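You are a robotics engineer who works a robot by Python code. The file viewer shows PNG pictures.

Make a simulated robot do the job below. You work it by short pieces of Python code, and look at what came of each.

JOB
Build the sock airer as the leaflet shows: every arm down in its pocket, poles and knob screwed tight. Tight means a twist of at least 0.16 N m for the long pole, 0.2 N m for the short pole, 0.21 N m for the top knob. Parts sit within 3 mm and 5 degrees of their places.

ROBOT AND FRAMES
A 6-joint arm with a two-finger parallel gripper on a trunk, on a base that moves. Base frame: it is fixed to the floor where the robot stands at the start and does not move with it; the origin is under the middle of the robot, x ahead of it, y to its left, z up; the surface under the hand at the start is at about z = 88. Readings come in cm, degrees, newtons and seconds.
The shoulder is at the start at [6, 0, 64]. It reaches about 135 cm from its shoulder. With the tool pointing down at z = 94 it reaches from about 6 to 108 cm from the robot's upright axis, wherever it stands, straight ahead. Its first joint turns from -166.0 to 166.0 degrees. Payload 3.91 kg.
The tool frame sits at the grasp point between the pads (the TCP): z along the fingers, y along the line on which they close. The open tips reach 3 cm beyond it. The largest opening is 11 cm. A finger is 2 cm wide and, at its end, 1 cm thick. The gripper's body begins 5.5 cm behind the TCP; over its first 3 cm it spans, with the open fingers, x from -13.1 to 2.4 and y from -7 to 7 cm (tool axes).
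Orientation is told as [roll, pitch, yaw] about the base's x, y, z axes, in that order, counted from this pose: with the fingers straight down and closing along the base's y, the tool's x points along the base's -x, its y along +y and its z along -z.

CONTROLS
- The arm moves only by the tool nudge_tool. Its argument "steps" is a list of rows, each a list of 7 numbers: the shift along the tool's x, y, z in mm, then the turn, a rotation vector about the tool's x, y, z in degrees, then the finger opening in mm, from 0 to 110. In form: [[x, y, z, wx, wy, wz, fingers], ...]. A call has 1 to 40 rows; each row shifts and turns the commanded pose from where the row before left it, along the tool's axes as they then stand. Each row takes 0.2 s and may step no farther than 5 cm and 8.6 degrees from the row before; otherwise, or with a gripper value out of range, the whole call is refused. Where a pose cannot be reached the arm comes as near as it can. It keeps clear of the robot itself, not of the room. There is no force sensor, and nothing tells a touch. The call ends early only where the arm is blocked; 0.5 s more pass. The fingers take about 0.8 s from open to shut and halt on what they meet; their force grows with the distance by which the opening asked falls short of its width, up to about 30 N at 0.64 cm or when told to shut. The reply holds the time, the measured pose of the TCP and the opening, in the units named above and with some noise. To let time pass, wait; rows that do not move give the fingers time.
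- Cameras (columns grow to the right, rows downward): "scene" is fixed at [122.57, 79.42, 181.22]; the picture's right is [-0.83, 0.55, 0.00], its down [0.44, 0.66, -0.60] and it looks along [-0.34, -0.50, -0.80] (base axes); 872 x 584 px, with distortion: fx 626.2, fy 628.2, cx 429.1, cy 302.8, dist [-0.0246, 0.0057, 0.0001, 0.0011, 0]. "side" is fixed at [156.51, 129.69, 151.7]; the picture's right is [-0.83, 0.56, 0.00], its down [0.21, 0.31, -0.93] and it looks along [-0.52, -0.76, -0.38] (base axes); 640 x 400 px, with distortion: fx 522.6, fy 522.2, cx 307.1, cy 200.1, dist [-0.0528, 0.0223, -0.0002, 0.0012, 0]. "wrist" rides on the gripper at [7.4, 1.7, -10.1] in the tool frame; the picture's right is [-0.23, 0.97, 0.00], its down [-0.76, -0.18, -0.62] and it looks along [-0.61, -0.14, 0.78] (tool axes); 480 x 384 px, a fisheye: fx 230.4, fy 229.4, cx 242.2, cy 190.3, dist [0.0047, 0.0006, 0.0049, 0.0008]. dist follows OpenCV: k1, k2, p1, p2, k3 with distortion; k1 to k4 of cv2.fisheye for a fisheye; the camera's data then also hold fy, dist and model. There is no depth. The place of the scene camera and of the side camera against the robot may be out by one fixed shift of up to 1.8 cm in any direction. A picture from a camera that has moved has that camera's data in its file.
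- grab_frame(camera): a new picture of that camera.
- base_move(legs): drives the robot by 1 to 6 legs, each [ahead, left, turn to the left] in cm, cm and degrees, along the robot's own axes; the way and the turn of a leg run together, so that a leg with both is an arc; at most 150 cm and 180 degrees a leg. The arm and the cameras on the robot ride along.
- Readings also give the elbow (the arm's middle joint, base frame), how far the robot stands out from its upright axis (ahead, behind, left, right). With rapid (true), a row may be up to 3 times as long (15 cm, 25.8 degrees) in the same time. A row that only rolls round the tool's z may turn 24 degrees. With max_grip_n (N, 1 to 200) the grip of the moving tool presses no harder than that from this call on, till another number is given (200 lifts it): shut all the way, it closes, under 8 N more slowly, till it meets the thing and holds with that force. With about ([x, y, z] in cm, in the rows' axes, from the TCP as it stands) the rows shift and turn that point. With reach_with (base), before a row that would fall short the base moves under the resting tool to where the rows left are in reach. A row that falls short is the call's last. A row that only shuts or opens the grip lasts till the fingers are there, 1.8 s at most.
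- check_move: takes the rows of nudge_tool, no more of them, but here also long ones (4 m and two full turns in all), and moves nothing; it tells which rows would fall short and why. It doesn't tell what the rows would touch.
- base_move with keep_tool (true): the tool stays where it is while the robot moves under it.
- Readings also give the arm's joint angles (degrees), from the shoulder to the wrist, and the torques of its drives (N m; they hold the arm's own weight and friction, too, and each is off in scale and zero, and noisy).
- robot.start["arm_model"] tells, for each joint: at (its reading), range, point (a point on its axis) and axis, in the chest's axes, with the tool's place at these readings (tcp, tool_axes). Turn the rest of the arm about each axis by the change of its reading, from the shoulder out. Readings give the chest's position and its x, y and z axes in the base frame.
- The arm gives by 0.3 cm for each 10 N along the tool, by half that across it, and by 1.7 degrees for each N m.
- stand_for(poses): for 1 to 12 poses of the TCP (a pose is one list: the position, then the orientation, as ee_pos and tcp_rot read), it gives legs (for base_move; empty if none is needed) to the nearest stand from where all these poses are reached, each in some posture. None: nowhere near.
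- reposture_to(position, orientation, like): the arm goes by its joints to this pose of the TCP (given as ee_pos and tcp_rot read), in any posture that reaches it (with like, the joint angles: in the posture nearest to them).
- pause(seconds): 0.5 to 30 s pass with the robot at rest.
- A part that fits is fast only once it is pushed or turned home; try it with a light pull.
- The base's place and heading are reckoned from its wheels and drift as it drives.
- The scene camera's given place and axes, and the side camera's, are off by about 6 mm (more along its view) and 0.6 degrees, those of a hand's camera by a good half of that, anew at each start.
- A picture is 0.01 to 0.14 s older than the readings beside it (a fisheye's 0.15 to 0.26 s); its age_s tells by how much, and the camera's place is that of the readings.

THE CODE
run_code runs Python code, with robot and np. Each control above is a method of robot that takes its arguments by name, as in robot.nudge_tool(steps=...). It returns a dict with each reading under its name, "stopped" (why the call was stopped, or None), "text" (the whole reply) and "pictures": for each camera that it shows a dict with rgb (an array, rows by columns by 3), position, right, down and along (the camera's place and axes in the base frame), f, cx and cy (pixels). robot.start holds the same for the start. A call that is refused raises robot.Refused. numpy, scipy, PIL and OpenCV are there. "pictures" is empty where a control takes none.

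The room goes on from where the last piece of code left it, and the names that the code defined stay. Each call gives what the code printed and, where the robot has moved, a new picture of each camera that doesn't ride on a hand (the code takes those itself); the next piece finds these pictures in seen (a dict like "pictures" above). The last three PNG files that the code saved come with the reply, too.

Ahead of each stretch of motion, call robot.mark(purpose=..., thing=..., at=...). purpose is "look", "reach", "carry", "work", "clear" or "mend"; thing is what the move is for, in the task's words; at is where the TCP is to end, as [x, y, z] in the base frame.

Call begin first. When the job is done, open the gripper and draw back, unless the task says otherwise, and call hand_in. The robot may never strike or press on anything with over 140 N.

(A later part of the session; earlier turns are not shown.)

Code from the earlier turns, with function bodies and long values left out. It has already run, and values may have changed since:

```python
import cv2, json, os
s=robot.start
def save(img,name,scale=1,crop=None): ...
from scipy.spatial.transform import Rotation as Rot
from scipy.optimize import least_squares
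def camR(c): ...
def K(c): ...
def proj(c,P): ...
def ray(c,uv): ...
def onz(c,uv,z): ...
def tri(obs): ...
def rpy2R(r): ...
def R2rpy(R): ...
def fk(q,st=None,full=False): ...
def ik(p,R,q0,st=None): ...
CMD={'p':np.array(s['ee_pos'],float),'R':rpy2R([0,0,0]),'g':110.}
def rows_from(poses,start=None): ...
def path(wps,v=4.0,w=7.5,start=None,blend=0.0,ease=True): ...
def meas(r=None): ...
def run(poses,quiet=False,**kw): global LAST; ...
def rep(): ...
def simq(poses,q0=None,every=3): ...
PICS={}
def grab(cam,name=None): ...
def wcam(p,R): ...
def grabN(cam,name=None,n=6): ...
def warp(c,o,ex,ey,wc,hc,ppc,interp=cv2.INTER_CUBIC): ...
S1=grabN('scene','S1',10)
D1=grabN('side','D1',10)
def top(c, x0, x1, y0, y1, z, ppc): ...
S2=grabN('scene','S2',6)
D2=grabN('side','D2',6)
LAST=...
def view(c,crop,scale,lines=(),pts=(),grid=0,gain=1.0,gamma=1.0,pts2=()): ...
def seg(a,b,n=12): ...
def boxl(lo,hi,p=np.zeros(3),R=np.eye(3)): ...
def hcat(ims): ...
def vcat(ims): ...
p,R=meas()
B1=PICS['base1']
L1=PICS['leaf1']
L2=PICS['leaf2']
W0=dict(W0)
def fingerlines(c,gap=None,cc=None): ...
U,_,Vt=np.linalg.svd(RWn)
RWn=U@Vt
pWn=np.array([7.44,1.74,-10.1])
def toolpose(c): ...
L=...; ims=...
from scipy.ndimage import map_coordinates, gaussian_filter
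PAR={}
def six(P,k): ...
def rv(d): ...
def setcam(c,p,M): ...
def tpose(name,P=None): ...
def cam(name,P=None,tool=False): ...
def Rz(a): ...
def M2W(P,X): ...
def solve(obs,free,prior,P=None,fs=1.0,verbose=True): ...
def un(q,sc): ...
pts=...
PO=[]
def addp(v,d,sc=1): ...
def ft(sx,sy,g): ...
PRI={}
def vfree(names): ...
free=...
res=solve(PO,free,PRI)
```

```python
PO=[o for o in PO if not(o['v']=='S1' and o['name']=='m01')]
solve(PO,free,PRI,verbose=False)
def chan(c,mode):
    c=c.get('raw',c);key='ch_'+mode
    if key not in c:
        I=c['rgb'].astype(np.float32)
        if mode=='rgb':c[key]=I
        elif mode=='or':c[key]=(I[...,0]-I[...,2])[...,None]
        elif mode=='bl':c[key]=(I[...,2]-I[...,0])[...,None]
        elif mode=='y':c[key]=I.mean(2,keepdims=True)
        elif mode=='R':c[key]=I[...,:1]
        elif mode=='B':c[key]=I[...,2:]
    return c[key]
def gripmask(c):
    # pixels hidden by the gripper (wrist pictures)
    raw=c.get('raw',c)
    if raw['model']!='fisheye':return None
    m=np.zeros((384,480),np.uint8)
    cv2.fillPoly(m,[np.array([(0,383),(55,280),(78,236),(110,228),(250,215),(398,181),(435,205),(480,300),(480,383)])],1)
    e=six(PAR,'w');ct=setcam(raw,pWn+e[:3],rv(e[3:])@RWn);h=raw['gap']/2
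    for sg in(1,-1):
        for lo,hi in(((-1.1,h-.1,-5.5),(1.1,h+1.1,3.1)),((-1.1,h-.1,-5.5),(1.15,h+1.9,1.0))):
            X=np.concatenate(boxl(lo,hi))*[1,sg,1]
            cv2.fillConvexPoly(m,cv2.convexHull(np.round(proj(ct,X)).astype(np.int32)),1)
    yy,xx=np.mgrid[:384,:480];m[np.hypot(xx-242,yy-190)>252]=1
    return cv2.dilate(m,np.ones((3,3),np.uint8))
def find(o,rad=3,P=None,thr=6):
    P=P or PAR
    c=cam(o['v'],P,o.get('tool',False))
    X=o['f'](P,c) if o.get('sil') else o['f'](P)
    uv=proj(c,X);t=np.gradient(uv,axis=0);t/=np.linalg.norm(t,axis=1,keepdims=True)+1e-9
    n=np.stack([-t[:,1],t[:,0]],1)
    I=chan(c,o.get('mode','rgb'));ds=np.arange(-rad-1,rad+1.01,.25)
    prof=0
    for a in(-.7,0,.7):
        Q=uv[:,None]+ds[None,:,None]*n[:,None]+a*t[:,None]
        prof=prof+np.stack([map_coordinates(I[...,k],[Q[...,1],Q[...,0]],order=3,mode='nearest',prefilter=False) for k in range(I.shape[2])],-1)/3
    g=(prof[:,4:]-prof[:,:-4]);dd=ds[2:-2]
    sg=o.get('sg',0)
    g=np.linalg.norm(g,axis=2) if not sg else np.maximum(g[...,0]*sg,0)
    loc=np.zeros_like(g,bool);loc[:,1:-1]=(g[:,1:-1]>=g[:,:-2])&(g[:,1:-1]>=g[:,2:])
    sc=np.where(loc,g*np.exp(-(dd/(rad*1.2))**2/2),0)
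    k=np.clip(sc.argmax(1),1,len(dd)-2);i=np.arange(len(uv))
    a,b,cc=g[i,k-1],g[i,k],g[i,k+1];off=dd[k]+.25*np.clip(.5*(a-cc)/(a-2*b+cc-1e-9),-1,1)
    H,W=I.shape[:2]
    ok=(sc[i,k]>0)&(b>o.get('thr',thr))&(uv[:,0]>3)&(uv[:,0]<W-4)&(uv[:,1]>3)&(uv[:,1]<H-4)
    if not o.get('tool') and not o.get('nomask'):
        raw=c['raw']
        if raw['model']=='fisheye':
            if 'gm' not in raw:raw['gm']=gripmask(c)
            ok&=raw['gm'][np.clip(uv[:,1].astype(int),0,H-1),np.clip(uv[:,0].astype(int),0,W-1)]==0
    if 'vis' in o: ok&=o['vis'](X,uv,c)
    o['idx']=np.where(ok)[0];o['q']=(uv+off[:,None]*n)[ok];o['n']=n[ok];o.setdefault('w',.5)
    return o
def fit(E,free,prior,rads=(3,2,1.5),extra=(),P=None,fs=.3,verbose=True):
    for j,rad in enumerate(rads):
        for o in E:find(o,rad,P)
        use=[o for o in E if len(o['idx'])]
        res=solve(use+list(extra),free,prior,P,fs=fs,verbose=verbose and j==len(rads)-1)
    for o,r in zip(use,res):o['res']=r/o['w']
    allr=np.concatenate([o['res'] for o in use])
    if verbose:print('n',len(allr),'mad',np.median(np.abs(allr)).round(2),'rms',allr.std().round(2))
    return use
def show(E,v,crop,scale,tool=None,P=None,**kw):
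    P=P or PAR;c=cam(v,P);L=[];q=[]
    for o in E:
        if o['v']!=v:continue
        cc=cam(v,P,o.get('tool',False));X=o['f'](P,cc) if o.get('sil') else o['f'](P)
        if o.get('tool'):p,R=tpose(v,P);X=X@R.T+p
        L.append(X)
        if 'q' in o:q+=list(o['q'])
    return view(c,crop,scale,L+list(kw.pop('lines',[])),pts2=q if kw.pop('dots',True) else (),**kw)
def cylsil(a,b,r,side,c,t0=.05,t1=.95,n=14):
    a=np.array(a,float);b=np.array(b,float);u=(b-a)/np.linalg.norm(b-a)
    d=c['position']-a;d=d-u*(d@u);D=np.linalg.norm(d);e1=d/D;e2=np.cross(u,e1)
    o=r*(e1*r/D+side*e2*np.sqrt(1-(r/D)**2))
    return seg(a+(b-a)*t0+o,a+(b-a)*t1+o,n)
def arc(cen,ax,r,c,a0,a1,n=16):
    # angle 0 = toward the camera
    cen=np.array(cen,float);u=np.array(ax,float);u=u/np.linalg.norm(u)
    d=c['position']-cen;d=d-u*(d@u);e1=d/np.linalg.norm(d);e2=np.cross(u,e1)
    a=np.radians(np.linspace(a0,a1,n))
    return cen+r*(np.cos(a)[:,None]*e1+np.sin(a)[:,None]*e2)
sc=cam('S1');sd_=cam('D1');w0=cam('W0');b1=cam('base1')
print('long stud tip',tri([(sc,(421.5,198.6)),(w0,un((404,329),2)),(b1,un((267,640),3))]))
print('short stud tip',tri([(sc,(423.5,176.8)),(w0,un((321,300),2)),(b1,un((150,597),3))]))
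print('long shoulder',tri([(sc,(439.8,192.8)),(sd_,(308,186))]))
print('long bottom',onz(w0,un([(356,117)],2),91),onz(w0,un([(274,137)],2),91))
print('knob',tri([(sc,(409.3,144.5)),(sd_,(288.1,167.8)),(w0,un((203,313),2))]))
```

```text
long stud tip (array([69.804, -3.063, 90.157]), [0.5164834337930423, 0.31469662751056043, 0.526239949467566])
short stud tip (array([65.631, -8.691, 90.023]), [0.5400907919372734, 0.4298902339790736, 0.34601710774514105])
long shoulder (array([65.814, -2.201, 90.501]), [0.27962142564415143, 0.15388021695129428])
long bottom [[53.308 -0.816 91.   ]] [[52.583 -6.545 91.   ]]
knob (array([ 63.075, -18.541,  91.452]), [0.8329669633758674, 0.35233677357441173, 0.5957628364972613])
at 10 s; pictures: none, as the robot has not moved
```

```python
def W2M(P,X): return (np.atleast_2d(np.array(X,float))-np.array([P['bx'],P['by'],0]))@Rz(P['th'])
print(W2M(PAR,[(69.8,-3.06,90.1),(65.63,-8.69,90),(52.8,-.9,90),(52,-6.6,90),(63.07,-18.54,91.4)]))
PAR.update(zt=88.2,zp=90.2,hp=6.5,rd=1.45,hbi=4.4, lx=-10.4,ly=-21.7,lth=0.,lL=13.,lz=90.1,lr=1.5,kx=-10.4,ky=-27.7,kth=0.,kL=9.3,kz=90.1,kr=1.5,sl=4.3,sr=.35,tx0=-14.7,ty0=-42.8)
def pole_ax(P,k):
    a=M2W(P,(P[k+'x'],P[k+'y'],P[k+'z']))[0];u=Rz(P['th']+P[k+'th'])[:,0]
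    return a,u
def poleE(v,k,sides=(1,-1),ends=True,mode=None):
    E=[];mode=mode or('or' if k=='l' else 'bl')
    for sd in sides:
        def f(P,c,sd=sd):
            a,u=pole_ax(P,k);return cylsil(a,a+u*P[k+'L'],P[k+'r'],sd,c)
        E.append(dict(v=v,f=f,sil=1,mode=mode,name=k+'side'))
    if ends:
        for e in(0,1):
            def f(P,c,e=e):
                a,u=pole_ax(P,k);cen=a+u*P[k+'L']*e
                facing=((c['position']-cen)@u)*(1 if e else -1)>0
                return arc(cen,u,P[k+'r'],c,130,230,7) if facing else arc(cen,u,P[k+'r'],c,-50,50,7)
            if v in('S1','D1') and e==1:continue
            E.append(dict(v=v,f=f,sil=1,mode=mode,name=k+'end'))
    return E
def mE(v,a,b,n=12,**kw): return dict(v=v,f=lambda P:M2W(P,seg(a(P),b(P),n)),**kw)
def brE(v,corners):
    E=[]
    for sx,sy in corners:
        E.append(mE(v,lambda P,sx=sx,sy=sy:(sx*P['hb'],sy*(P['hb']-.3),P['zb']),lambda P,sx=sx,sy=sy:(sx*P['hb'],sy*(P['hb']-2.2),P['zb']),5,name='br',mode='R',k=(sx,0)))
        E.append(mE(v,lambda P,sx=sx,sy=sy:(sx*(P['hb']-.3),sy*P['hb'],P['zb']),lambda P,sx=sx,sy=sy:(sx*(P['hb']-2.2),sy*P['hb'],P['zb']),5,name='br',mode='R',k=(0,sy)))
    # keep occluding edges only (side face not seen)
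    cp=W2M(PAR,cam(v)['position'])[0]
    return [o for o in E if (o['k'][0]*cp[0]+o['k'][1]*cp[1])<PAR['hb']+1]
def plE(v):
    cp=W2M(PAR,cam(v)['position'])[0];E=[]
    for sx,sy in((1,0),(-1,0),(0,1),(0,-1)):
        if sx*cp[0]+sy*cp[1]<PAR['hp']-1:
            E.append(mE(v,lambda P,sx=sx,sy=sy:(sx*P['hp']-sy*3.2,sy*P['hp']-sx*3.2,P['zp']),lambda P,sx=sx,sy=sy:(sx*P['hp']+sy*3.2,sy*P['hp']+sx*3.2,P['zp']),10,name='pl',thr=3))
    return E
def diskE(v): return [dict(v=v,sil=1,f=lambda P,c:arc(M2W(P,(0,0,P['zd']))[0],(0,0,1),P['rd'],c,100,260,14),name='disk',mode='y')]
def matE(v,which):
    D={'x0':(lambda P:(P['mx0'],P['my0']+1,P['zm']),lambda P:(P['mx0'],P['my1']-1,P['zm'])),'y0':(lambda P:(P['mx0']+1,P['my0'],P['zm']),lambda P:(P['mx1']-1,P['my0'],P['zm'])),
       'y1':(lambda P:(P['mx0']+1,P['my1'],P['zm']),lambda P:(P['mx0']+20,P['my1'],P['zm'])),'x1':(lambda P:(P['mx1'],P['my0']+1,P['zm']),lambda P:(P['mx1'],P['my1']-1,P['zm'])),
       'x0s':(lambda P:(P['mx0'],-17,P['zm']),lambda P:(P['mx0'],5,P['zm'])),'x0s2':(lambda P:(P['mx0'],-40,P['zm']),lambda P:(P['mx0'],-34,P['zm'])),'y0s':(lambda P:(P['mx0']+1,P['my0'],P['zm']),lambda P:(-3,P['my0'],P['zm'])),'y0s2':(lambda P:(6,P['my0'],P['zm']),lambda P:(20,P['my0'],P['zm']))}
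    return [mE(v,*D[k],30 if len(k)==2 else 12,name='mat'+k,mode='or') for k in which]
allc=[(-1,-1),(-1,1),(1,1),(1,-1)]
EG=[]
for v in['S1','D1','W0','base1','leaf2']:
    cs=allc if v!='D1' else [(-1,1),(1,-1)]
    if v=='leaf2':cs=[(-1,-1),(-1,1),(1,1)]
    EG+=brE(v,cs)+plE(v)+diskE(v)
for v in['S1','W0']:EG+=poleE(v,'l')+poleE(v,'k')
EG+=poleE('base1','l')+poleE('D1','l',ends=False)
EG+=matE('S1',['x0s','x0s2','y0s','y0s2'])+matE('D1',['x0s','x0s2'])+matE('W0',['x0','y0','y1'])+matE('base1',['x0','y1'])+matE('leaf2',['x0'])
# gripper-fixed edges
PAR.update(gx=2.2,gz=-5.5)
def toolE(v):
    h=PICS[v]['gap']/2;E=[]
    for sy in(1,-1):
        E.append(dict(v=v,tool=True,f=lambda P,sy=sy:seg((-P['fw'],sy*(h+P['fg']),2.6),(-P['fw'],sy*(h+P['fg']),-2.5),14),name='fing',thr=8))
        E.append(dict(v=v,tool=True,f=lambda P,sy=sy:seg((-.7,sy*(h+P['fg']),P['fz']),(.7,sy*(h+P['fg']),P['fz']),6),name='ftip',thr=8))
    return E
EG+=toolE('leaf1')+toolE('leaf2')+toolE('W0')+toolE('base1')
free2=free+'zp hp rd lx ly lth lL lz lr kx ky kth kL kz kr'.split()
PRI.update(lr=(1.5,.1),kr=(1.5,.1))
for o in PO:o['w']=.3
use=fit(EG,free2,PRI,rads=(5,3,2,1.5),extra=PO)
for n in ['W0','leaf2','base1']:print(six(PAR,'v_'+n+'_'))
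print([(o['v'],o['name'],round(float(np.median(o['res'])),1)) for o in use if abs(np.median(o['res']))>.35])
save(show(EG,'base1',(0,0,440,250),3.4),'a.png');save(show(EG,'W0',(50,10,450,220),3.5),'b.png')
```

```text
[[  6.61  -21.806  90.1  ]
 [  3.091 -27.864  90.   ]
 [-10.525 -21.548  90.   ]
 [-10.686 -27.302  90.   ]
 [  1.642 -37.938  91.4  ]]
w0=-0.848(0.05) w1=0.124(0.03) w2=0.282(0.08) w3=-0.147(0.10) w4=-0.240(0.15) w5=0.063(0.11) s0=-0.226(0.59) s1=-0.279(0.38) s2=0.691(0.70) s3=-0.100(0.24) s4=0.266(0.21) s5=0.335(0.18) d0=-0.225(0.87) d1=-1.211(0.85) d2=0.623(0.80) d3=0.266(0.23) d4=-0.371(0.33) d5=-0.318(0.27) th=-6.274(0.13) bx=65.557(0.09) by=19.226(0.06) zm=88.858(0.13) zb=89.855(0.13) hb=7.336(0.05) zd=91.392(0.14) mx0=-12.926(0.05) mx1=32.508(0.29) my0=-41.323(0.16) my1=18.561(0.10) fw=0.968(0.03) fz=3.023(0.05) fg=0.018(0.02) zp=90.614(0.14) hp=6.280(0.06) rd=1.385(0.05) lx=-10.410(0.06) ly=-21.625(0.09) lth=-0.103(0.35) lL=12.860(0.07) lz=90.482(0.13) lr=1.288(0.02) kx=-10.415(0.07) ky=-27.601(0.12) kth=-0.089(0.60) kL=9.385(0.10) kz=90.462(0.17) kr=1.299(0.02)
n 781 mad 0.13 rms 0.38
[-0.03  -0.06  -0.058 -0.041  0.012 -0.003]
[ 0.079  0.049 -0.03   0.046 -0.022  0.038]
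[-0.048  0.014  0.084 -0.04   0.018  0.02 ]
[('D1', 'br', 0.9), ('D1', 'br', -0.9), ('D1', 'pl', -0.4), ('D1', 'disk', 0.8), ('base1', 'br', 0.4), ('base1', 'pl', -0.4), ('base1', 'pl', 0.6), ('leaf2', 'br', 0.5), ('leaf2', 'br', -1.4), ('leaf2', 'pl', 0.4), ('leaf2', 'disk', -0.4), ('D1', 'lside', -0.6), ('D1', 'matx0s2', -0.4), ('leaf2', 'matx0', 0.5), ('base1', 'ftip', 0.5)]
at 10 s; pictures: a.png, b.png
```

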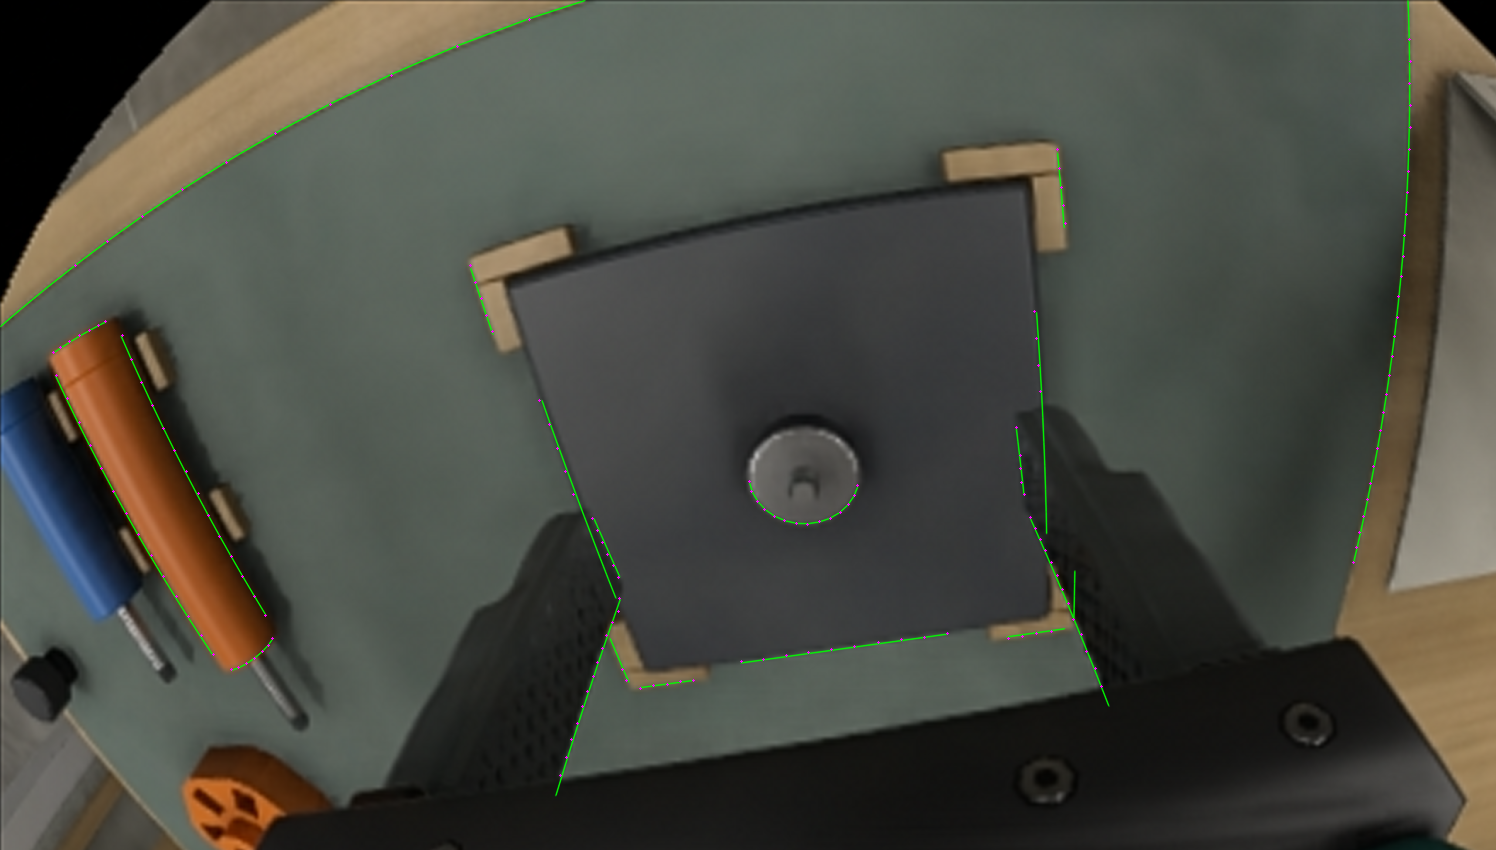

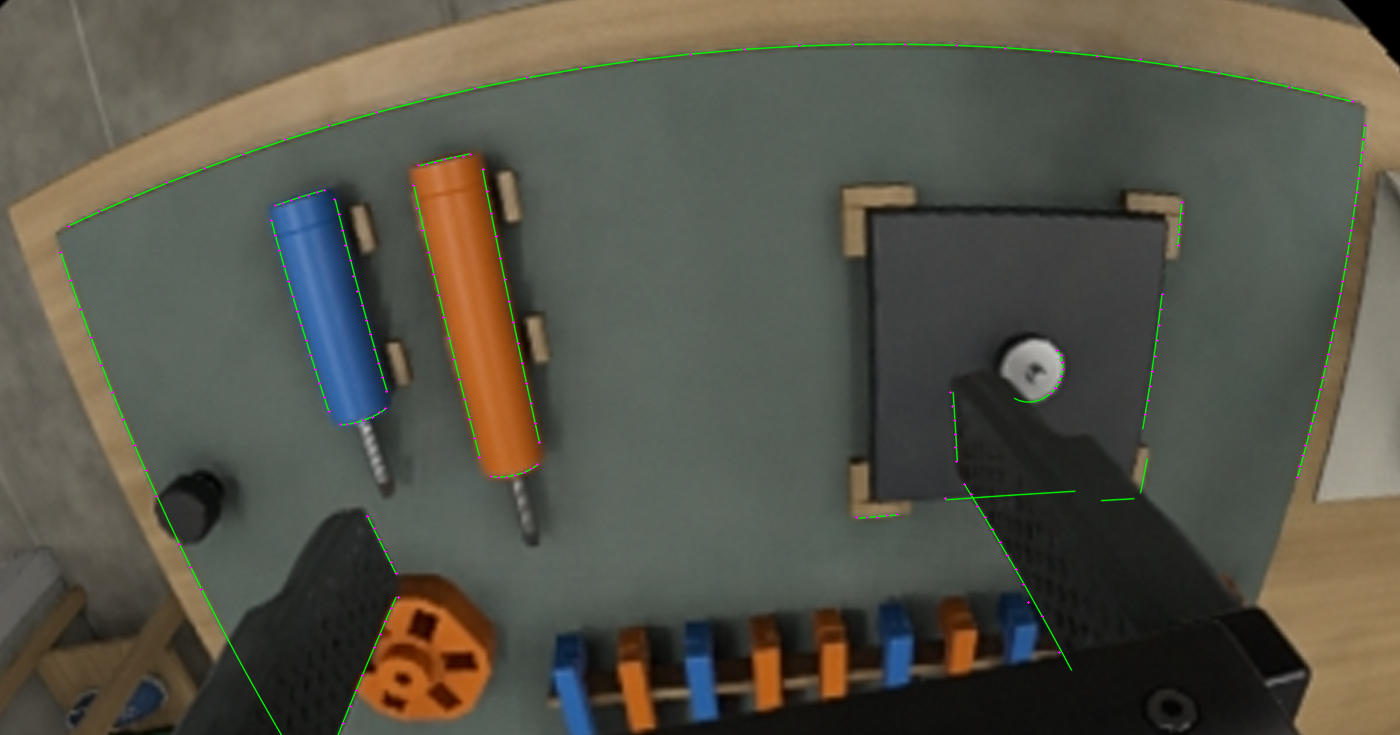

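```python
def goal(p,R,c=None):
    # commanded pose that should give the actual pose (p,R), from the present offset
    pa,Ra=ACT
    return np.array(p)-(pa-CMD['p']),CMD['R']@Ra.T@R if False else (CMD['R']@Ra.T)@R
def upd(name=None):
    global ACT
    if name: ACT=tpose(name)
    else: ACT=toolpose(grab('wrist'))
    return ACT
upd();print(ACT[0]-CMD['p'],np.degrees(Rot.from_matrix(ACT[1]@CMD['R'].T).as_rotvec()))
a,u=pole_ax(PAR,'l');yaw=PAR['th']+PAR['lth']
Rg=rpy2R([0,20,yaw]);cc=a+u*4.85
pg=cc-Rg[:,2]*1.9
print('grasp',pg,'lowest tip corner',(pg+Rg@[-1,0,3])[2],'box corner',W2M(PAR,pg+Rg@[-13.1,0,-5.5]))
ph=pg+[0,0,5]
q=simq(path([(ph,Rg,42)]),every=10)
O=M2W(PAR,(0,0,PAR['zd']))[0]
for psi in(-6,-25,-40):
    Rp=rpy2R([0,-70,psi]);pp=O+[0,0,4.85+1.5]-Rp[:,2]*1.9
    print(psi);pl=path([(pg+[0,0,6],Rg,0),(pp+[0,0,3],Rp,0),(pp,Rp,0)],start=(pg,Rg,0),blend=1.5)
    simq(pl,q,every=4)
```

```text
[-0.164 -0.113  0.22 ] [ 0.216 -0.065 -0.11 ]
grasp [58.312 -1.742 92.268] lowest tip corner 89.1065002126139 box corner [[  9.281 -21.66   92.955]]
0 [63.5 18.2 98.9] [ 0.  2. -3.] [-17.   1.   0.  97.   1.  83.  20.] 0.0
6 [58.3 -1.7 97.3] [ 0. 20. -6.] [  3.   0.   0. 102.   1.  98.   4.] 0.0
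-6
0 [58.3 -1.7 94.2] [ 0. 20. -6.] [  3.   1.   0. 104.   1.  95.   4.] 0.0
4 [59.8  4.  99.1] [ 0. -4. -6.] [ -4.  -7.   0. 106.  -1.  77.  11.] 0.0
8 [ 61.5  10.7 100.1] [  0. -33.  -6.] [-15. -13.   0. 113. -15.  49.  28.] 0.0
12 [ 63.3  17.4 101.1] [  0. -62.  -6.] [-26. -14.   0. 121. -63.  32.  76.] 0.0
14 [63.8 19.4 98.4] [  0. -70.  -6.] [-29. -12.   0. 126. -89.  33. 102.] 0.0
-25
0 [58.3 -1.7 94.2] [-0. 20. -6.] [  3.   1.   0. 104.   1.  95.   4.] 0.0
4 [59.8  4.1 99.1] [ -3.  -4. -11.] [ -6.  -6.   0. 105.  -4.  78.  18.] 0.0
8 [ 61.6  11.  100.1] [ -4. -33. -15.] [-19. -11.   0. 112. -26.  56.  46.] 0.0
12 [ 63.4  18.  101.1] [ -3. -62. -21.] [-32. -10.   0. 118. -68.  52.  90.] 0.0
14 [63.9 20.  98.4] [  0. -70. -25.] [-35.  -7.   0. 121. -82.  55. 106.] 0.0
-40
0 [58.3 -1.7 94.1] [-0. 20. -6.] [  3.   1.   0. 104.   1.  95.   4.] 0.0
4 [59.8  3.8 99. ] [ -5.  -2. -14.] [ -6.  -6.   0. 104.  -6.  81.  21.] 0.0
8 [ 61.5  10.3 100. ] [ -8. -29. -21.] [-19.  -9.   0. 109. -27.  64.  51.] 0.0
12 [ 63.3  16.8 100.9] [ -6. -56. -30.] [-32.  -7.   0. 113. -60.  64.  89.] 0.0
15 [64.2 20.4 98.4] [ -0. -70. -40.] [-37.  -2.   0. 116. -76.  71. 109.] 0.0
at 10 s; pictures: none, as the robot has not moved
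```

```python
pg=cc-Rg[:,2]*2.15
robot.mark(purpose='reach',thing='long pole',at=pg.round(1).tolist())
p,R=goal(pg+[0,0,4.5],Rg)
run(path([(p+[0.5,2,1.5],R,44),(p,R,42)],blend=1))
grabN('wrist','lp1',6);upd('lp1');print(ACT[0],R2rpy(ACT[1]))
E1=poleE('lp1','l')+poleE('lp1','k')+matE('lp1',['x0','y0'])+brE('lp1',[(-1,-1),(1,-1)])+diskE('lp1')+toolE('lp1')
save(show(E1,'lp1',(0,0,480,250),3.1),'a.png')
```

```text
t 12.8 pos [58.71 -1.96 97.  ] rot [-0.2, 20.1, -6.2] gap 4.23 | err [ 0.149 -0.321  0.218] [0.04 0.06 0.14]
   q [2.6, 0.3, 0.0, 101.6, 1.0, 98.0, 3.4] tau [-0.32, -34.46, 0.91, -25.64, 0.18, 0.42, -0.15]
[58.52  -1.969 97.042] [-0.198 20.14  -6.125]
at 13 s; pictures: scene, side, a.png
```

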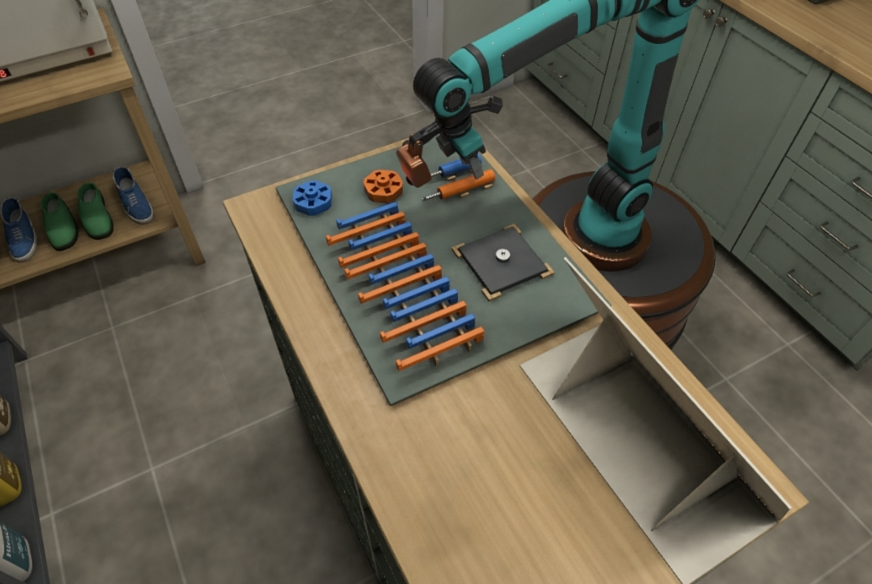

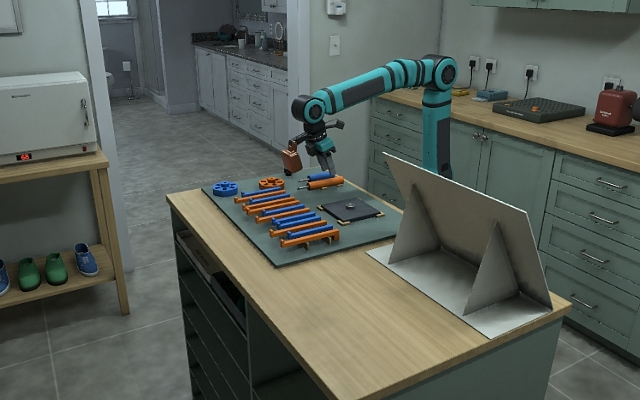

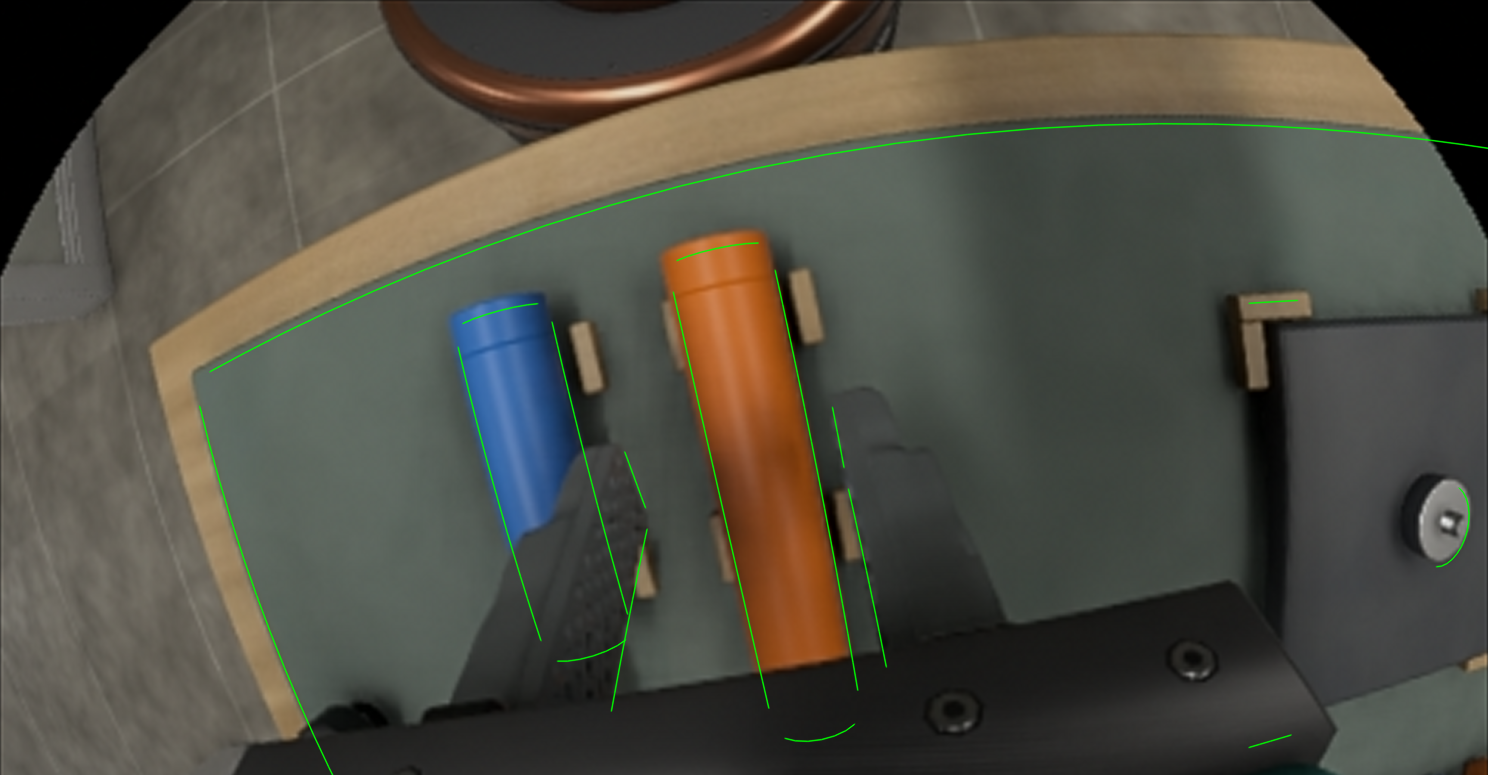

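```python
def poleE2(v,k,t0,t1,end0=True):
    E=[];mode='or' if k=='l' else 'bl'
    for sd in(1,-1):
        def f(P,c,sd=sd):
            a,u=pole_ax(P,k);return cylsil(a,a+u*P[k+'L'],P[k+'r'],sd,c,t0,t1)
        E.append(dict(v=v,f=f,sil=1,mode=mode,name=k+'side'))
    E+=[o for o in poleE(v,k) if o['name']==k+'end'][:1]
    return E
E1=poleE2('lp1','l',.05,.8)+poleE2('lp1','k',.05,.45)+matE('lp1',['x0','y0'])+brE('lp1',[(-1,-1)])+diskE('lp1')+toolE('lp1')[2:]
VW=['W0','leaf2','base1','lp1']
free2=[k for k in free2 if not k.startswith('v_')]+vfree(VW)
def setpri(sp,sr):
    for n in VW:
        for i in range(6):PRI[f'v_{n}_{i}']=(0,sp if i<3 else sr)
setpri(.15,.15)
use=fit(EG+E1,free2,PRI,rads=(5,3,2,1.5),extra=PO)
for n in VW:
    p,R=tpose(n);c=PICS[n]
    print(n,'vs cam',six(PAR,'v_'+n+'_'),'vs ee',p-c['tcp'][0],np.degrees(Rot.from_matrix(R@c['tcp'][1].T).as_rotvec()), 'vs cmd',p-c['cmd'][0] if 'cmd' in c else '')
save(show(E1,'lp1',(0,0,480,250),3.1),'a.png')
```

```text
w0=-0.836(0.05) w1=0.191(0.04) w2=0.202(0.08) w3=-0.054(0.11) w4=-0.201(0.16) w5=0.291(0.14) s0=0.213(0.59) s1=-0.118(0.45) s2=0.927(0.70) s3=-0.205(0.24) s4=0.290(0.21) s5=0.095(0.19) d0=-0.020(0.87) d1=-1.136(0.86) d2=0.571(0.79) d3=0.201(0.24) d4=-0.332(0.33) d5=-0.379(0.27) th=-6.540(0.16) bx=65.486(0.11) by=19.214(0.09) zm=88.900(0.17) zb=89.866(0.15) hb=7.359(0.04) zd=91.371(0.16) mx0=-12.973(0.06) mx1=32.603(0.28) my0=-41.511(0.21) my1=18.550(0.11) fw=0.968(0.03) fz=3.006(0.05) fg=0.042(0.02) zp=90.601(0.17) hp=6.310(0.06) rd=1.391(0.04) lx=-10.455(0.06) ly=-21.709(0.10) lth=-0.005(0.24) lL=12.902(0.08) lz=90.572(0.15) lr=1.300(0.01) kx=-10.463(0.06) ky=-27.690(0.14) kth=-0.068(0.46) kL=9.421(0.10) kz=90.545(0.19) kr=1.299(0.02)
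n 916 mad 0.11 rms 0.35
W0 vs cam [-0.163 -0.084 -0.005 -0.042  0.032 -0.031] vs ee [-0.091  0.05   0.049] [ 0.026  0.036 -0.015] vs cmd 
leaf2 vs cam [ 0.203  0.082 -0.059  0.09  -0.045  0.085] vs ee [ 0.107  0.094 -0.053] [ 0.015 -0.034  0.016] vs cmd [-0.183  0.064  0.307]
base1 vs cam [-0.133  0.042  0.092 -0.162  0.03   0.042] vs ee [-0.218  0.138 -0.008] [-0.14   0.078  0.124] vs cmd [-0.258 -0.102  0.332]
lp1 vs cam [ 0.09  -0.02  -0.051 -0.007 -0.002  0.072] vs ee [-0.1   -0.03  -0.009] [-0.001  0.038  0.146] vs cmd [ 0.049 -0.351  0.208]
at 13 s; pictures: a.png
```

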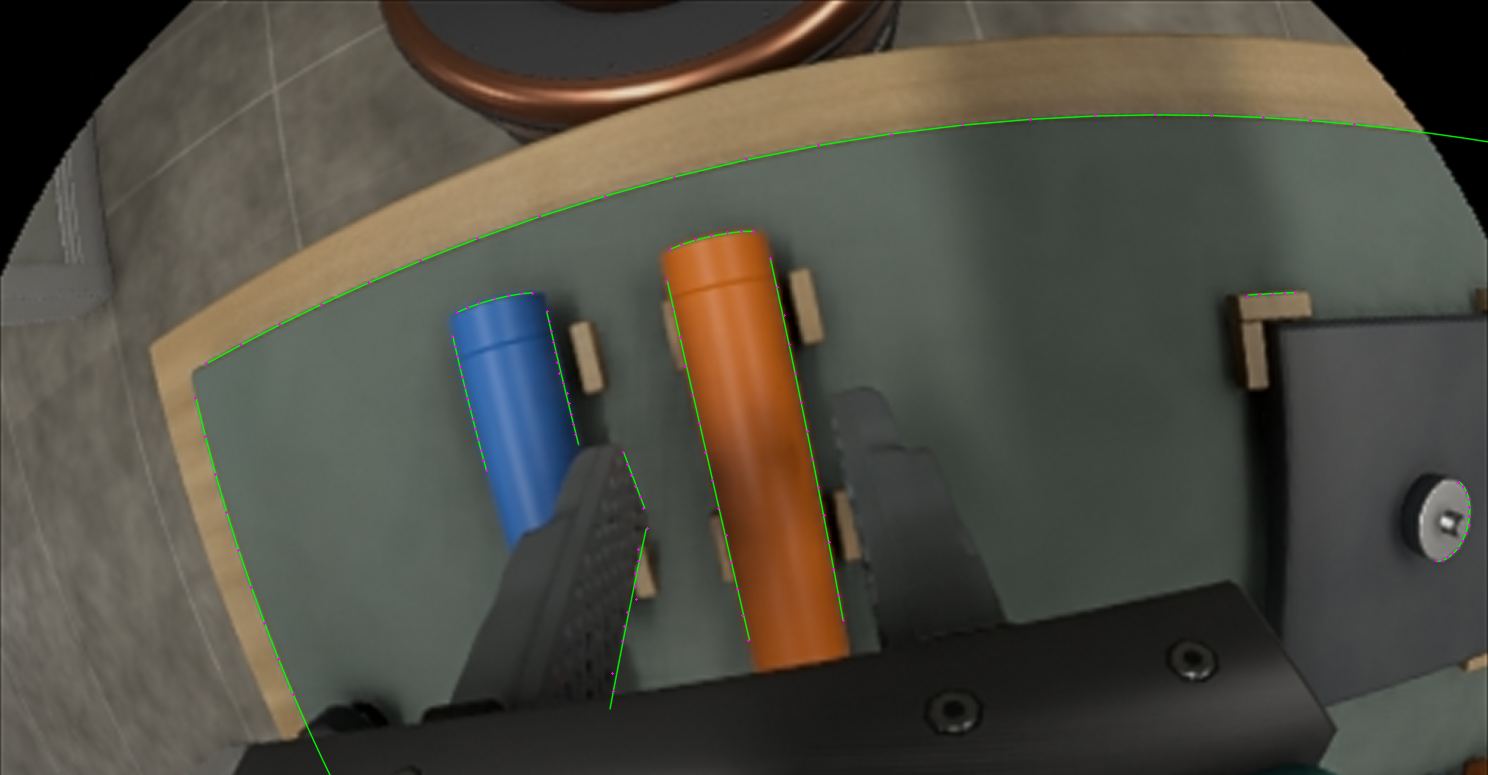

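```python
c=cam('lp1');print(W2M(PAR,onz(c,un([(798,271),(815,343),(842,490),(853,560)],3.1),89.8))[:,0]-PAR['lx'])
upd('lp1')
a,u=pole_ax(PAR,'l');Rg=rpy2R([0,20,PAR['th']+PAR['lth']]);pg=a+u*4.85-Rg[:,2]*2.2
p,R=goal(pg,Rg);print(pg,p)
run(path([(p,R,40)],v=2.5))
grabN('wrist','lp2',4)
E2=poleE2('lp2','l',.05,.6)+poleE2('lp2','k',.05,.3)+matE('lp2',['x0','y0'])+brE('lp2',[(-1,-1)])+diskE('lp2')
def locate(v,E,rads=(4,2,1.5),sp=.2,sr=.15,init=None):
    fr=vfree([v])
    for i in range(6):
        PRI[f'v_{v}_{i}']=(0,sp if i<3 else sr)
        if init:PAR[f'v_{v}_{i}']=PAR.get(f'v_{init}_{i}',0)
    use=fit(E,fr,PRI,rads=rads);print(v,six(PAR,f'v_{v}_'));upd(v);return use
locate('lp2',E2,init='lp1');print(ACT[0]-pg,R2rpy(ACT[1]))
save(show(E2,'lp2',(0,0,480,250),2.5),'a.png')
```

```text
[1.019 2.966 6.935 8.914]
[58.193 -1.802 92.64 ] [58.143 -1.451 92.431]
t 14.1 pos [58.07 -1.68 92.54] rot [-0.1, 19.7, -6.9] gap 4.04 | err [-0.073 -0.229  0.109] [-0.09 -0.19 -0.04]
   q [2.5, 0.3, 0.0, 106.2, 1.5, 93.0, 4.3] tau [0.03, -34.02, 1.13, -26.28, 0.02, 0.26, -0.12]

n 101 mad 0.12 rms 0.27
lp2 [-0.032 -0.106  0.032  0.017  0.036  0.172]
[-0.09   0.135 -0.048] [ 0.017 19.794 -6.952]
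at 14 s; pictures: scene, side, a.png
```

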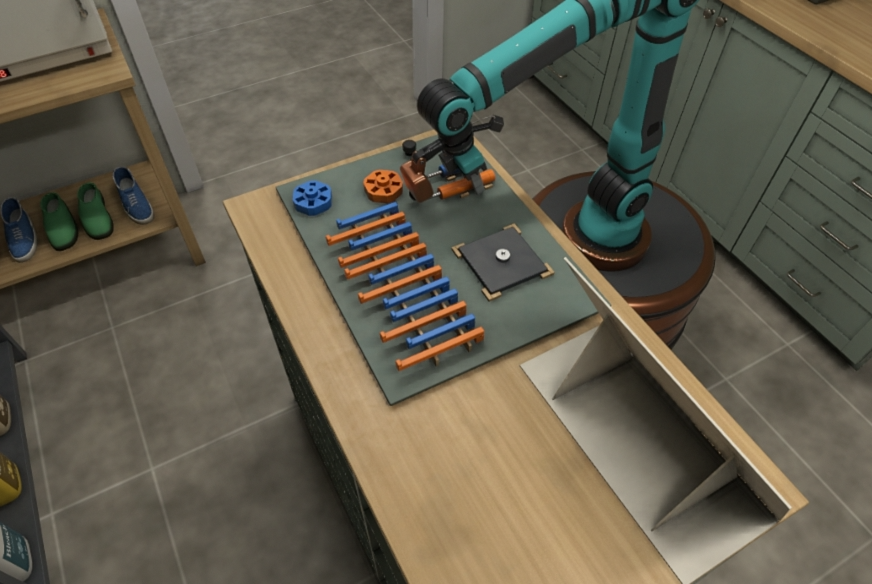

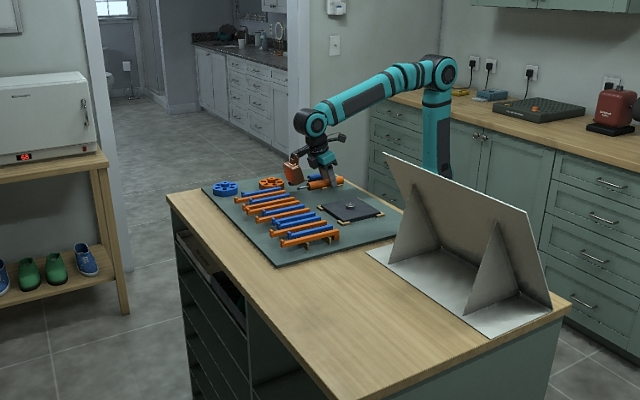

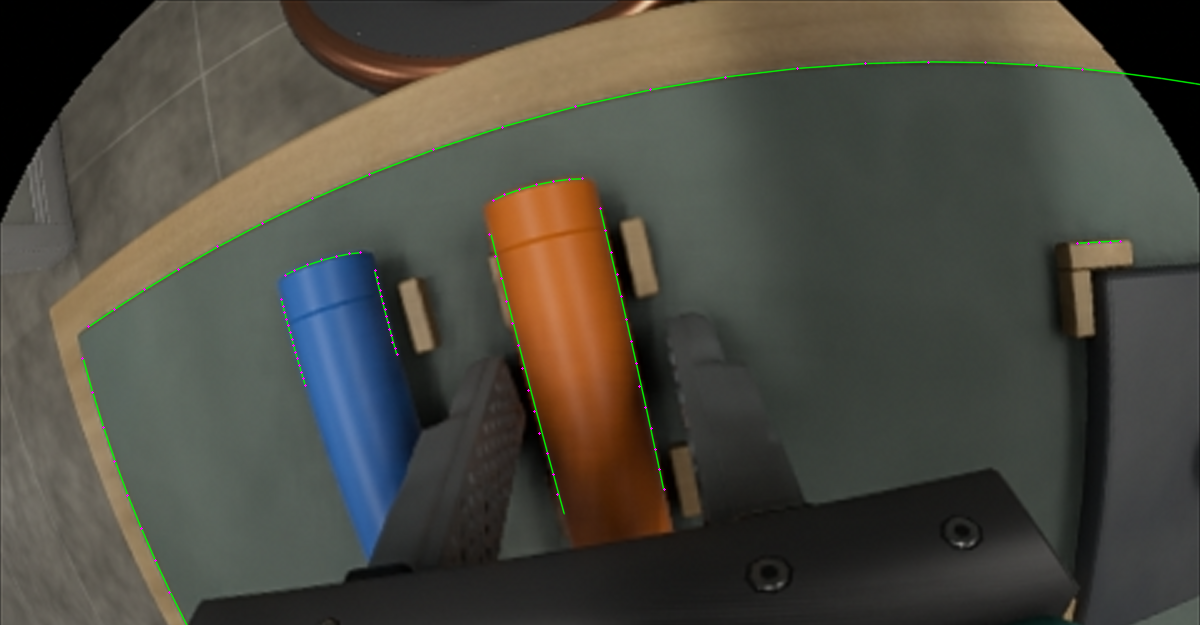

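```python
run([(CMD['p']+[0,-.1,0],CMD['R'],34)],quiet=True)
run([(CMD['p'],CMD['R'],0)],max_grip_n=30)
grabN('wrist','lp3',3)
O=M2W(PAR,(0,0,PAR['zd']))[0]
Rp=rpy2R([0,-70,-25]);pp=O+[0,0,4.85+2.0]-Rp[:,2]*2.2
if 2.2<LAST['finger_gap']<2.8:
    robot.mark(purpose='carry',thing='long pole',at=(pp-[0,0,2]).round(1).tolist())
    off=np.array([-.15,-.1,.25])
    run(path([(CMD['p']+[0,0,5],CMD['R'],0),(pp+[-1,-4,3]-off,rpy2R([0,-62,-23]),0),(pp-off,Rp,0)],blend=1.5))
    grabN('wrist','lp4',8);grabN('scene','S_lp4',6);grabN('side','D_lp4',6)
    save(view(cam('lp4'),(0,0,480,250),3,gamma=.8),'a.png')
    save(hcat([view(cam('S_lp4'),(450,170,590,300),5),view(cam('D_lp4'),(310,140,410,230),7)]),'b.png')
```

```text
t 15.4 pos [58.25 -1.8  92.52] rot [-0.1, 20.0, -7.0] gap 2.57 | err [ 0.107 -0.249  0.089] [-0.05  0.1  -0.14]
   q [2.5, 0.4, 0.0, 106.1, 1.5, 93.1, 4.2] tau [-0.85, -35.53, 1.62, -24.98, -0.01, 0.2, -0.05]
t 19.0 pos [63.6  20.05 99.14] rot [-0.2, -70.0, -24.9] gap 2.57 | err [-0.163 -0.138  0.417] [-0.06  0.03 -0.09]
   q [-35.3, -7.7, 0.0, 120.5, -80.8, 55.7, 104.7] tau [-1.0, -23.4, 0.84, -26.05, -1.1, 0.18, -0.19]
at 19 s; pictures: scene, side, a.png, b.png
```

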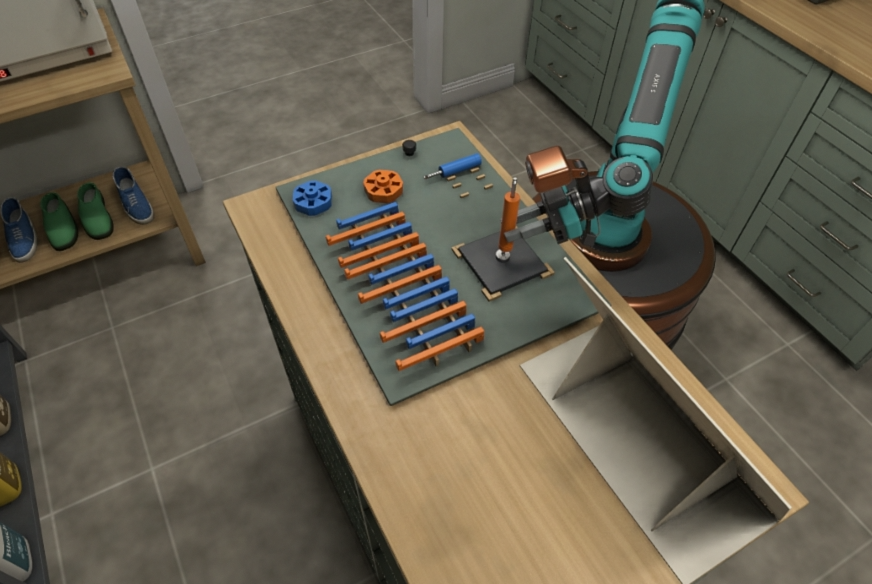

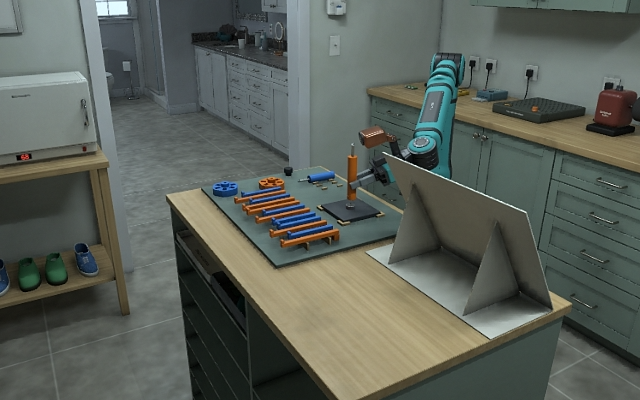

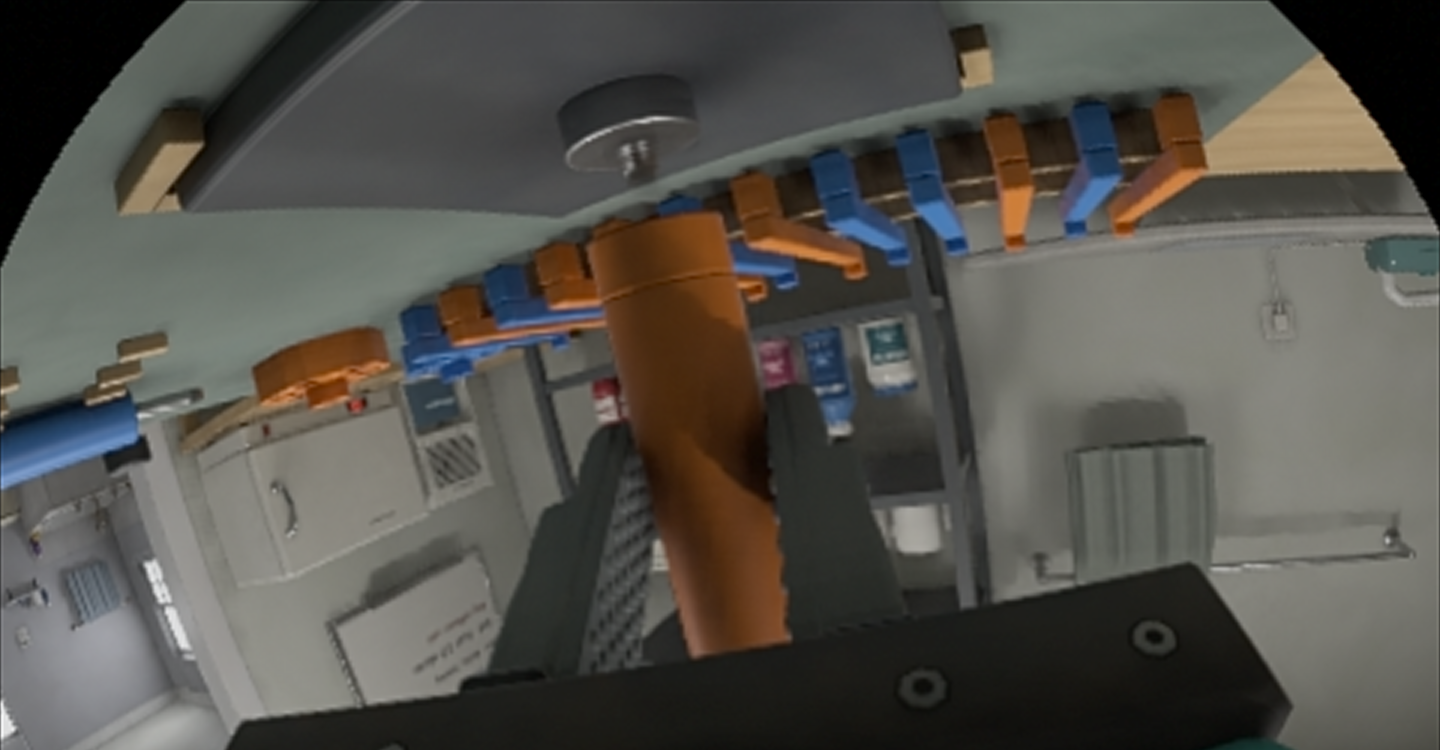

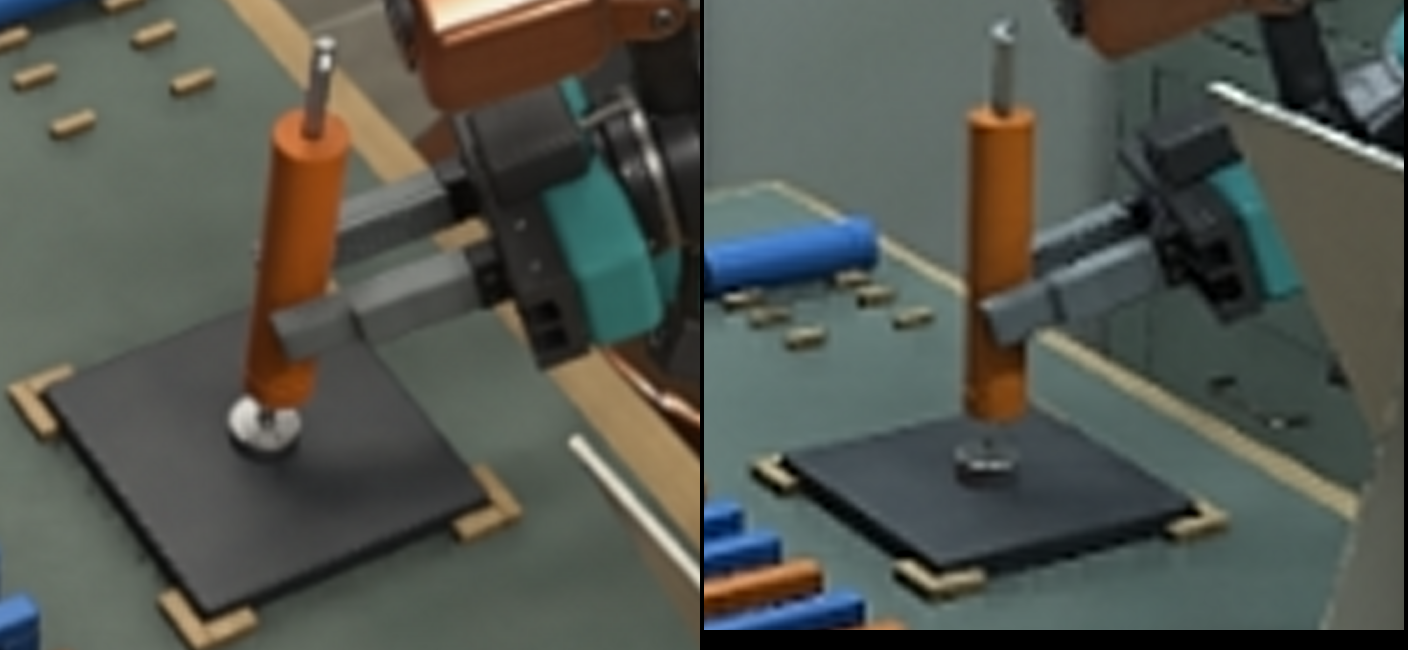

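```python
def upax(P,k='p'):
    u=np.array([np.tan(np.radians(P[k+'a'])),np.tan(np.radians(P[k+'b'])),1.]);u/=np.linalg.norm(u)
    return np.array([P[k+'x'],P[k+'y'],P[k+'z']]),u
def upE(v,L,spans,mode,foot=True,topc=True,k='p',r=1.3):
    E=[]
    for sd,(t0,t1) in spans:
        def f(P,c,sd=sd,t0=t0,t1=t1):
            a,u=upax(P,k);return cylsil(a,a+u*P[L],r,sd,c,t0,t1,12)
        E.append(dict(v=v,f=f,sil=1,mode=mode,name='side',nomask=True))
    if foot:E.append(dict(v=v,sil=1,mode=mode,name='foot',f=lambda P,c:arc(upax(P,k)[0],upax(P,k)[1],r,c,-55,55,9),nomask=True))
    if topc:
        for a0,a1 in((105,150),(210,255)):E.append(dict(v=v,sil=1,mode=mode,name='top',f=lambda P,c,a0=a0,a1=a1:arc(upax(P,k)[0]+upax(P,k)[1]*P[L],upax(P,k)[1],r,c,a0,a1,4),nomask=True))
    return E
def diskE2(v,top=True):
    E=[]
    O=lambda P,z:M2W(P,(0,0,z))[0]
    for sd in(1,-1):E.append(dict(v=v,sil=1,name='dside',mode='y',thr=3,f=lambda P,c,sd=sd:cylsil(O(P,P['zp']),O(P,P['zd']),P['rd'],sd,c,.2,.8,4)))
    E.append(dict(v=v,sil=1,name='dfoot',mode='y',thr=3,f=lambda P,c:arc(O(P,P['zp']),(0,0,1),P['rd'],c,-60,60,10)))
    for a0,a1 in((100,140),(220,260)):E.append(dict(v=v,sil=1,name='dtop',mode='y',thr=3,f=lambda P,c,a0=a0,a1=a1:arc(O(P,P['zd']),(0,0,1),P['rd'],c,a0,a1,5)))
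    return E
p,R=tpose('lp4');ft_=p+R[:,2]*2.2-[0,0,4.85]
PAR.update(px=ft_[0],py=ft_[1],pz=ft_[2],pa=0.,pb=0.)
Ew=diskE2('lp4')+plE('lp4')
locate('lp4',Ew,rads=(6,3,2,1.5))
Ep=upE('lp4','lL',[(1,(.03,.25)),(-1,(.03,.25))],'or',topc=False)+upE('S_lp4','lL',[(1,(.6,.97)),(-1,(.6,.97)),(1,(.05,.25)),(-1,(.05,.25))],'or')+upE('D_lp4','lL',[(1,(.6,.97)),(-1,(.6,.97)),(1,(.05,.25)),(-1,(.05,.25))],'or')
use=fit(Ep+Ew,['px','py','pz','pa','pb']+vfree(['lp4']),PRI,rads=(4,2,1.5))
print([(o['v'],o['name'],round(float(np.median(o['res'])),1)) for o in use])
print('foot - disk',upax(PAR)[0]-M2W(PAR,(0,0,PAR['zd']))[0]);p,R=tpose('lp4');print('in tool',R.T@(upax(PAR)[0]-p),R.T@upax(PAR)[1],six(PAR,'v_lp4_'))
save(hcat([show(Ep+Ew,'lp4',(165,10,275,130),7,gamma=.7),show(Ep+diskE('S_lp4'),'S_lp4',(485,170,530,270),8),show(Ep+diskE('D_lp4'),'D_lp4',(335,140,365,215),11)]),'a.png')
```

```text
n 41 mad 0.15 rms 0.43
lp4 [-0.128  0.16   0.094 -0.019 -0.036  0.003]
px=65.190(0.04) py=19.367(0.03) pz=93.575(0.03) pa=0.439(0.47) pb=-0.091(0.46)
n 191 mad 0.23 rms 0.37
[('lp4', 'side', -0.2), ('lp4', 'side', 0.3), ('lp4', 'foot', -0.1), ('S_lp4', 'side', 0.0), ('S_lp4', 'side', 0.1), ('S_lp4', 'side', -0.1), ('S_lp4', 'side', 0.4), ('S_lp4', 'foot', 0.0), ('S_lp4', 'top', 0.3), ('S_lp4', 'top', 0.1), ('D_lp4', 'side', -0.1), ('D_lp4', 'side', -0.3), ('D_lp4', 'side', 0.1), ('D_lp4', 'side', -0.3), ('D_lp4', 'foot', 0.4), ('D_lp4', 'top', 0.0), ('D_lp4', 'top', -0.1), ('lp4', 'dside', 0.1), ('lp4', 'dside', -1.1), ('lp4', 'dfoot', 0.4), ('lp4', 'dtop', -1.1), ('lp4', 'pl', 0.4), ('lp4', 'pl', -0.2)]
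foot - disk [-0.296  0.153  2.204]
in tool [4.515 0.002 3.644] [-0.942  0.002 -0.335] [ 0.003  0.054  0.041 -0.005 -0.012  0.003]
at 19 s; pictures: a.png
```

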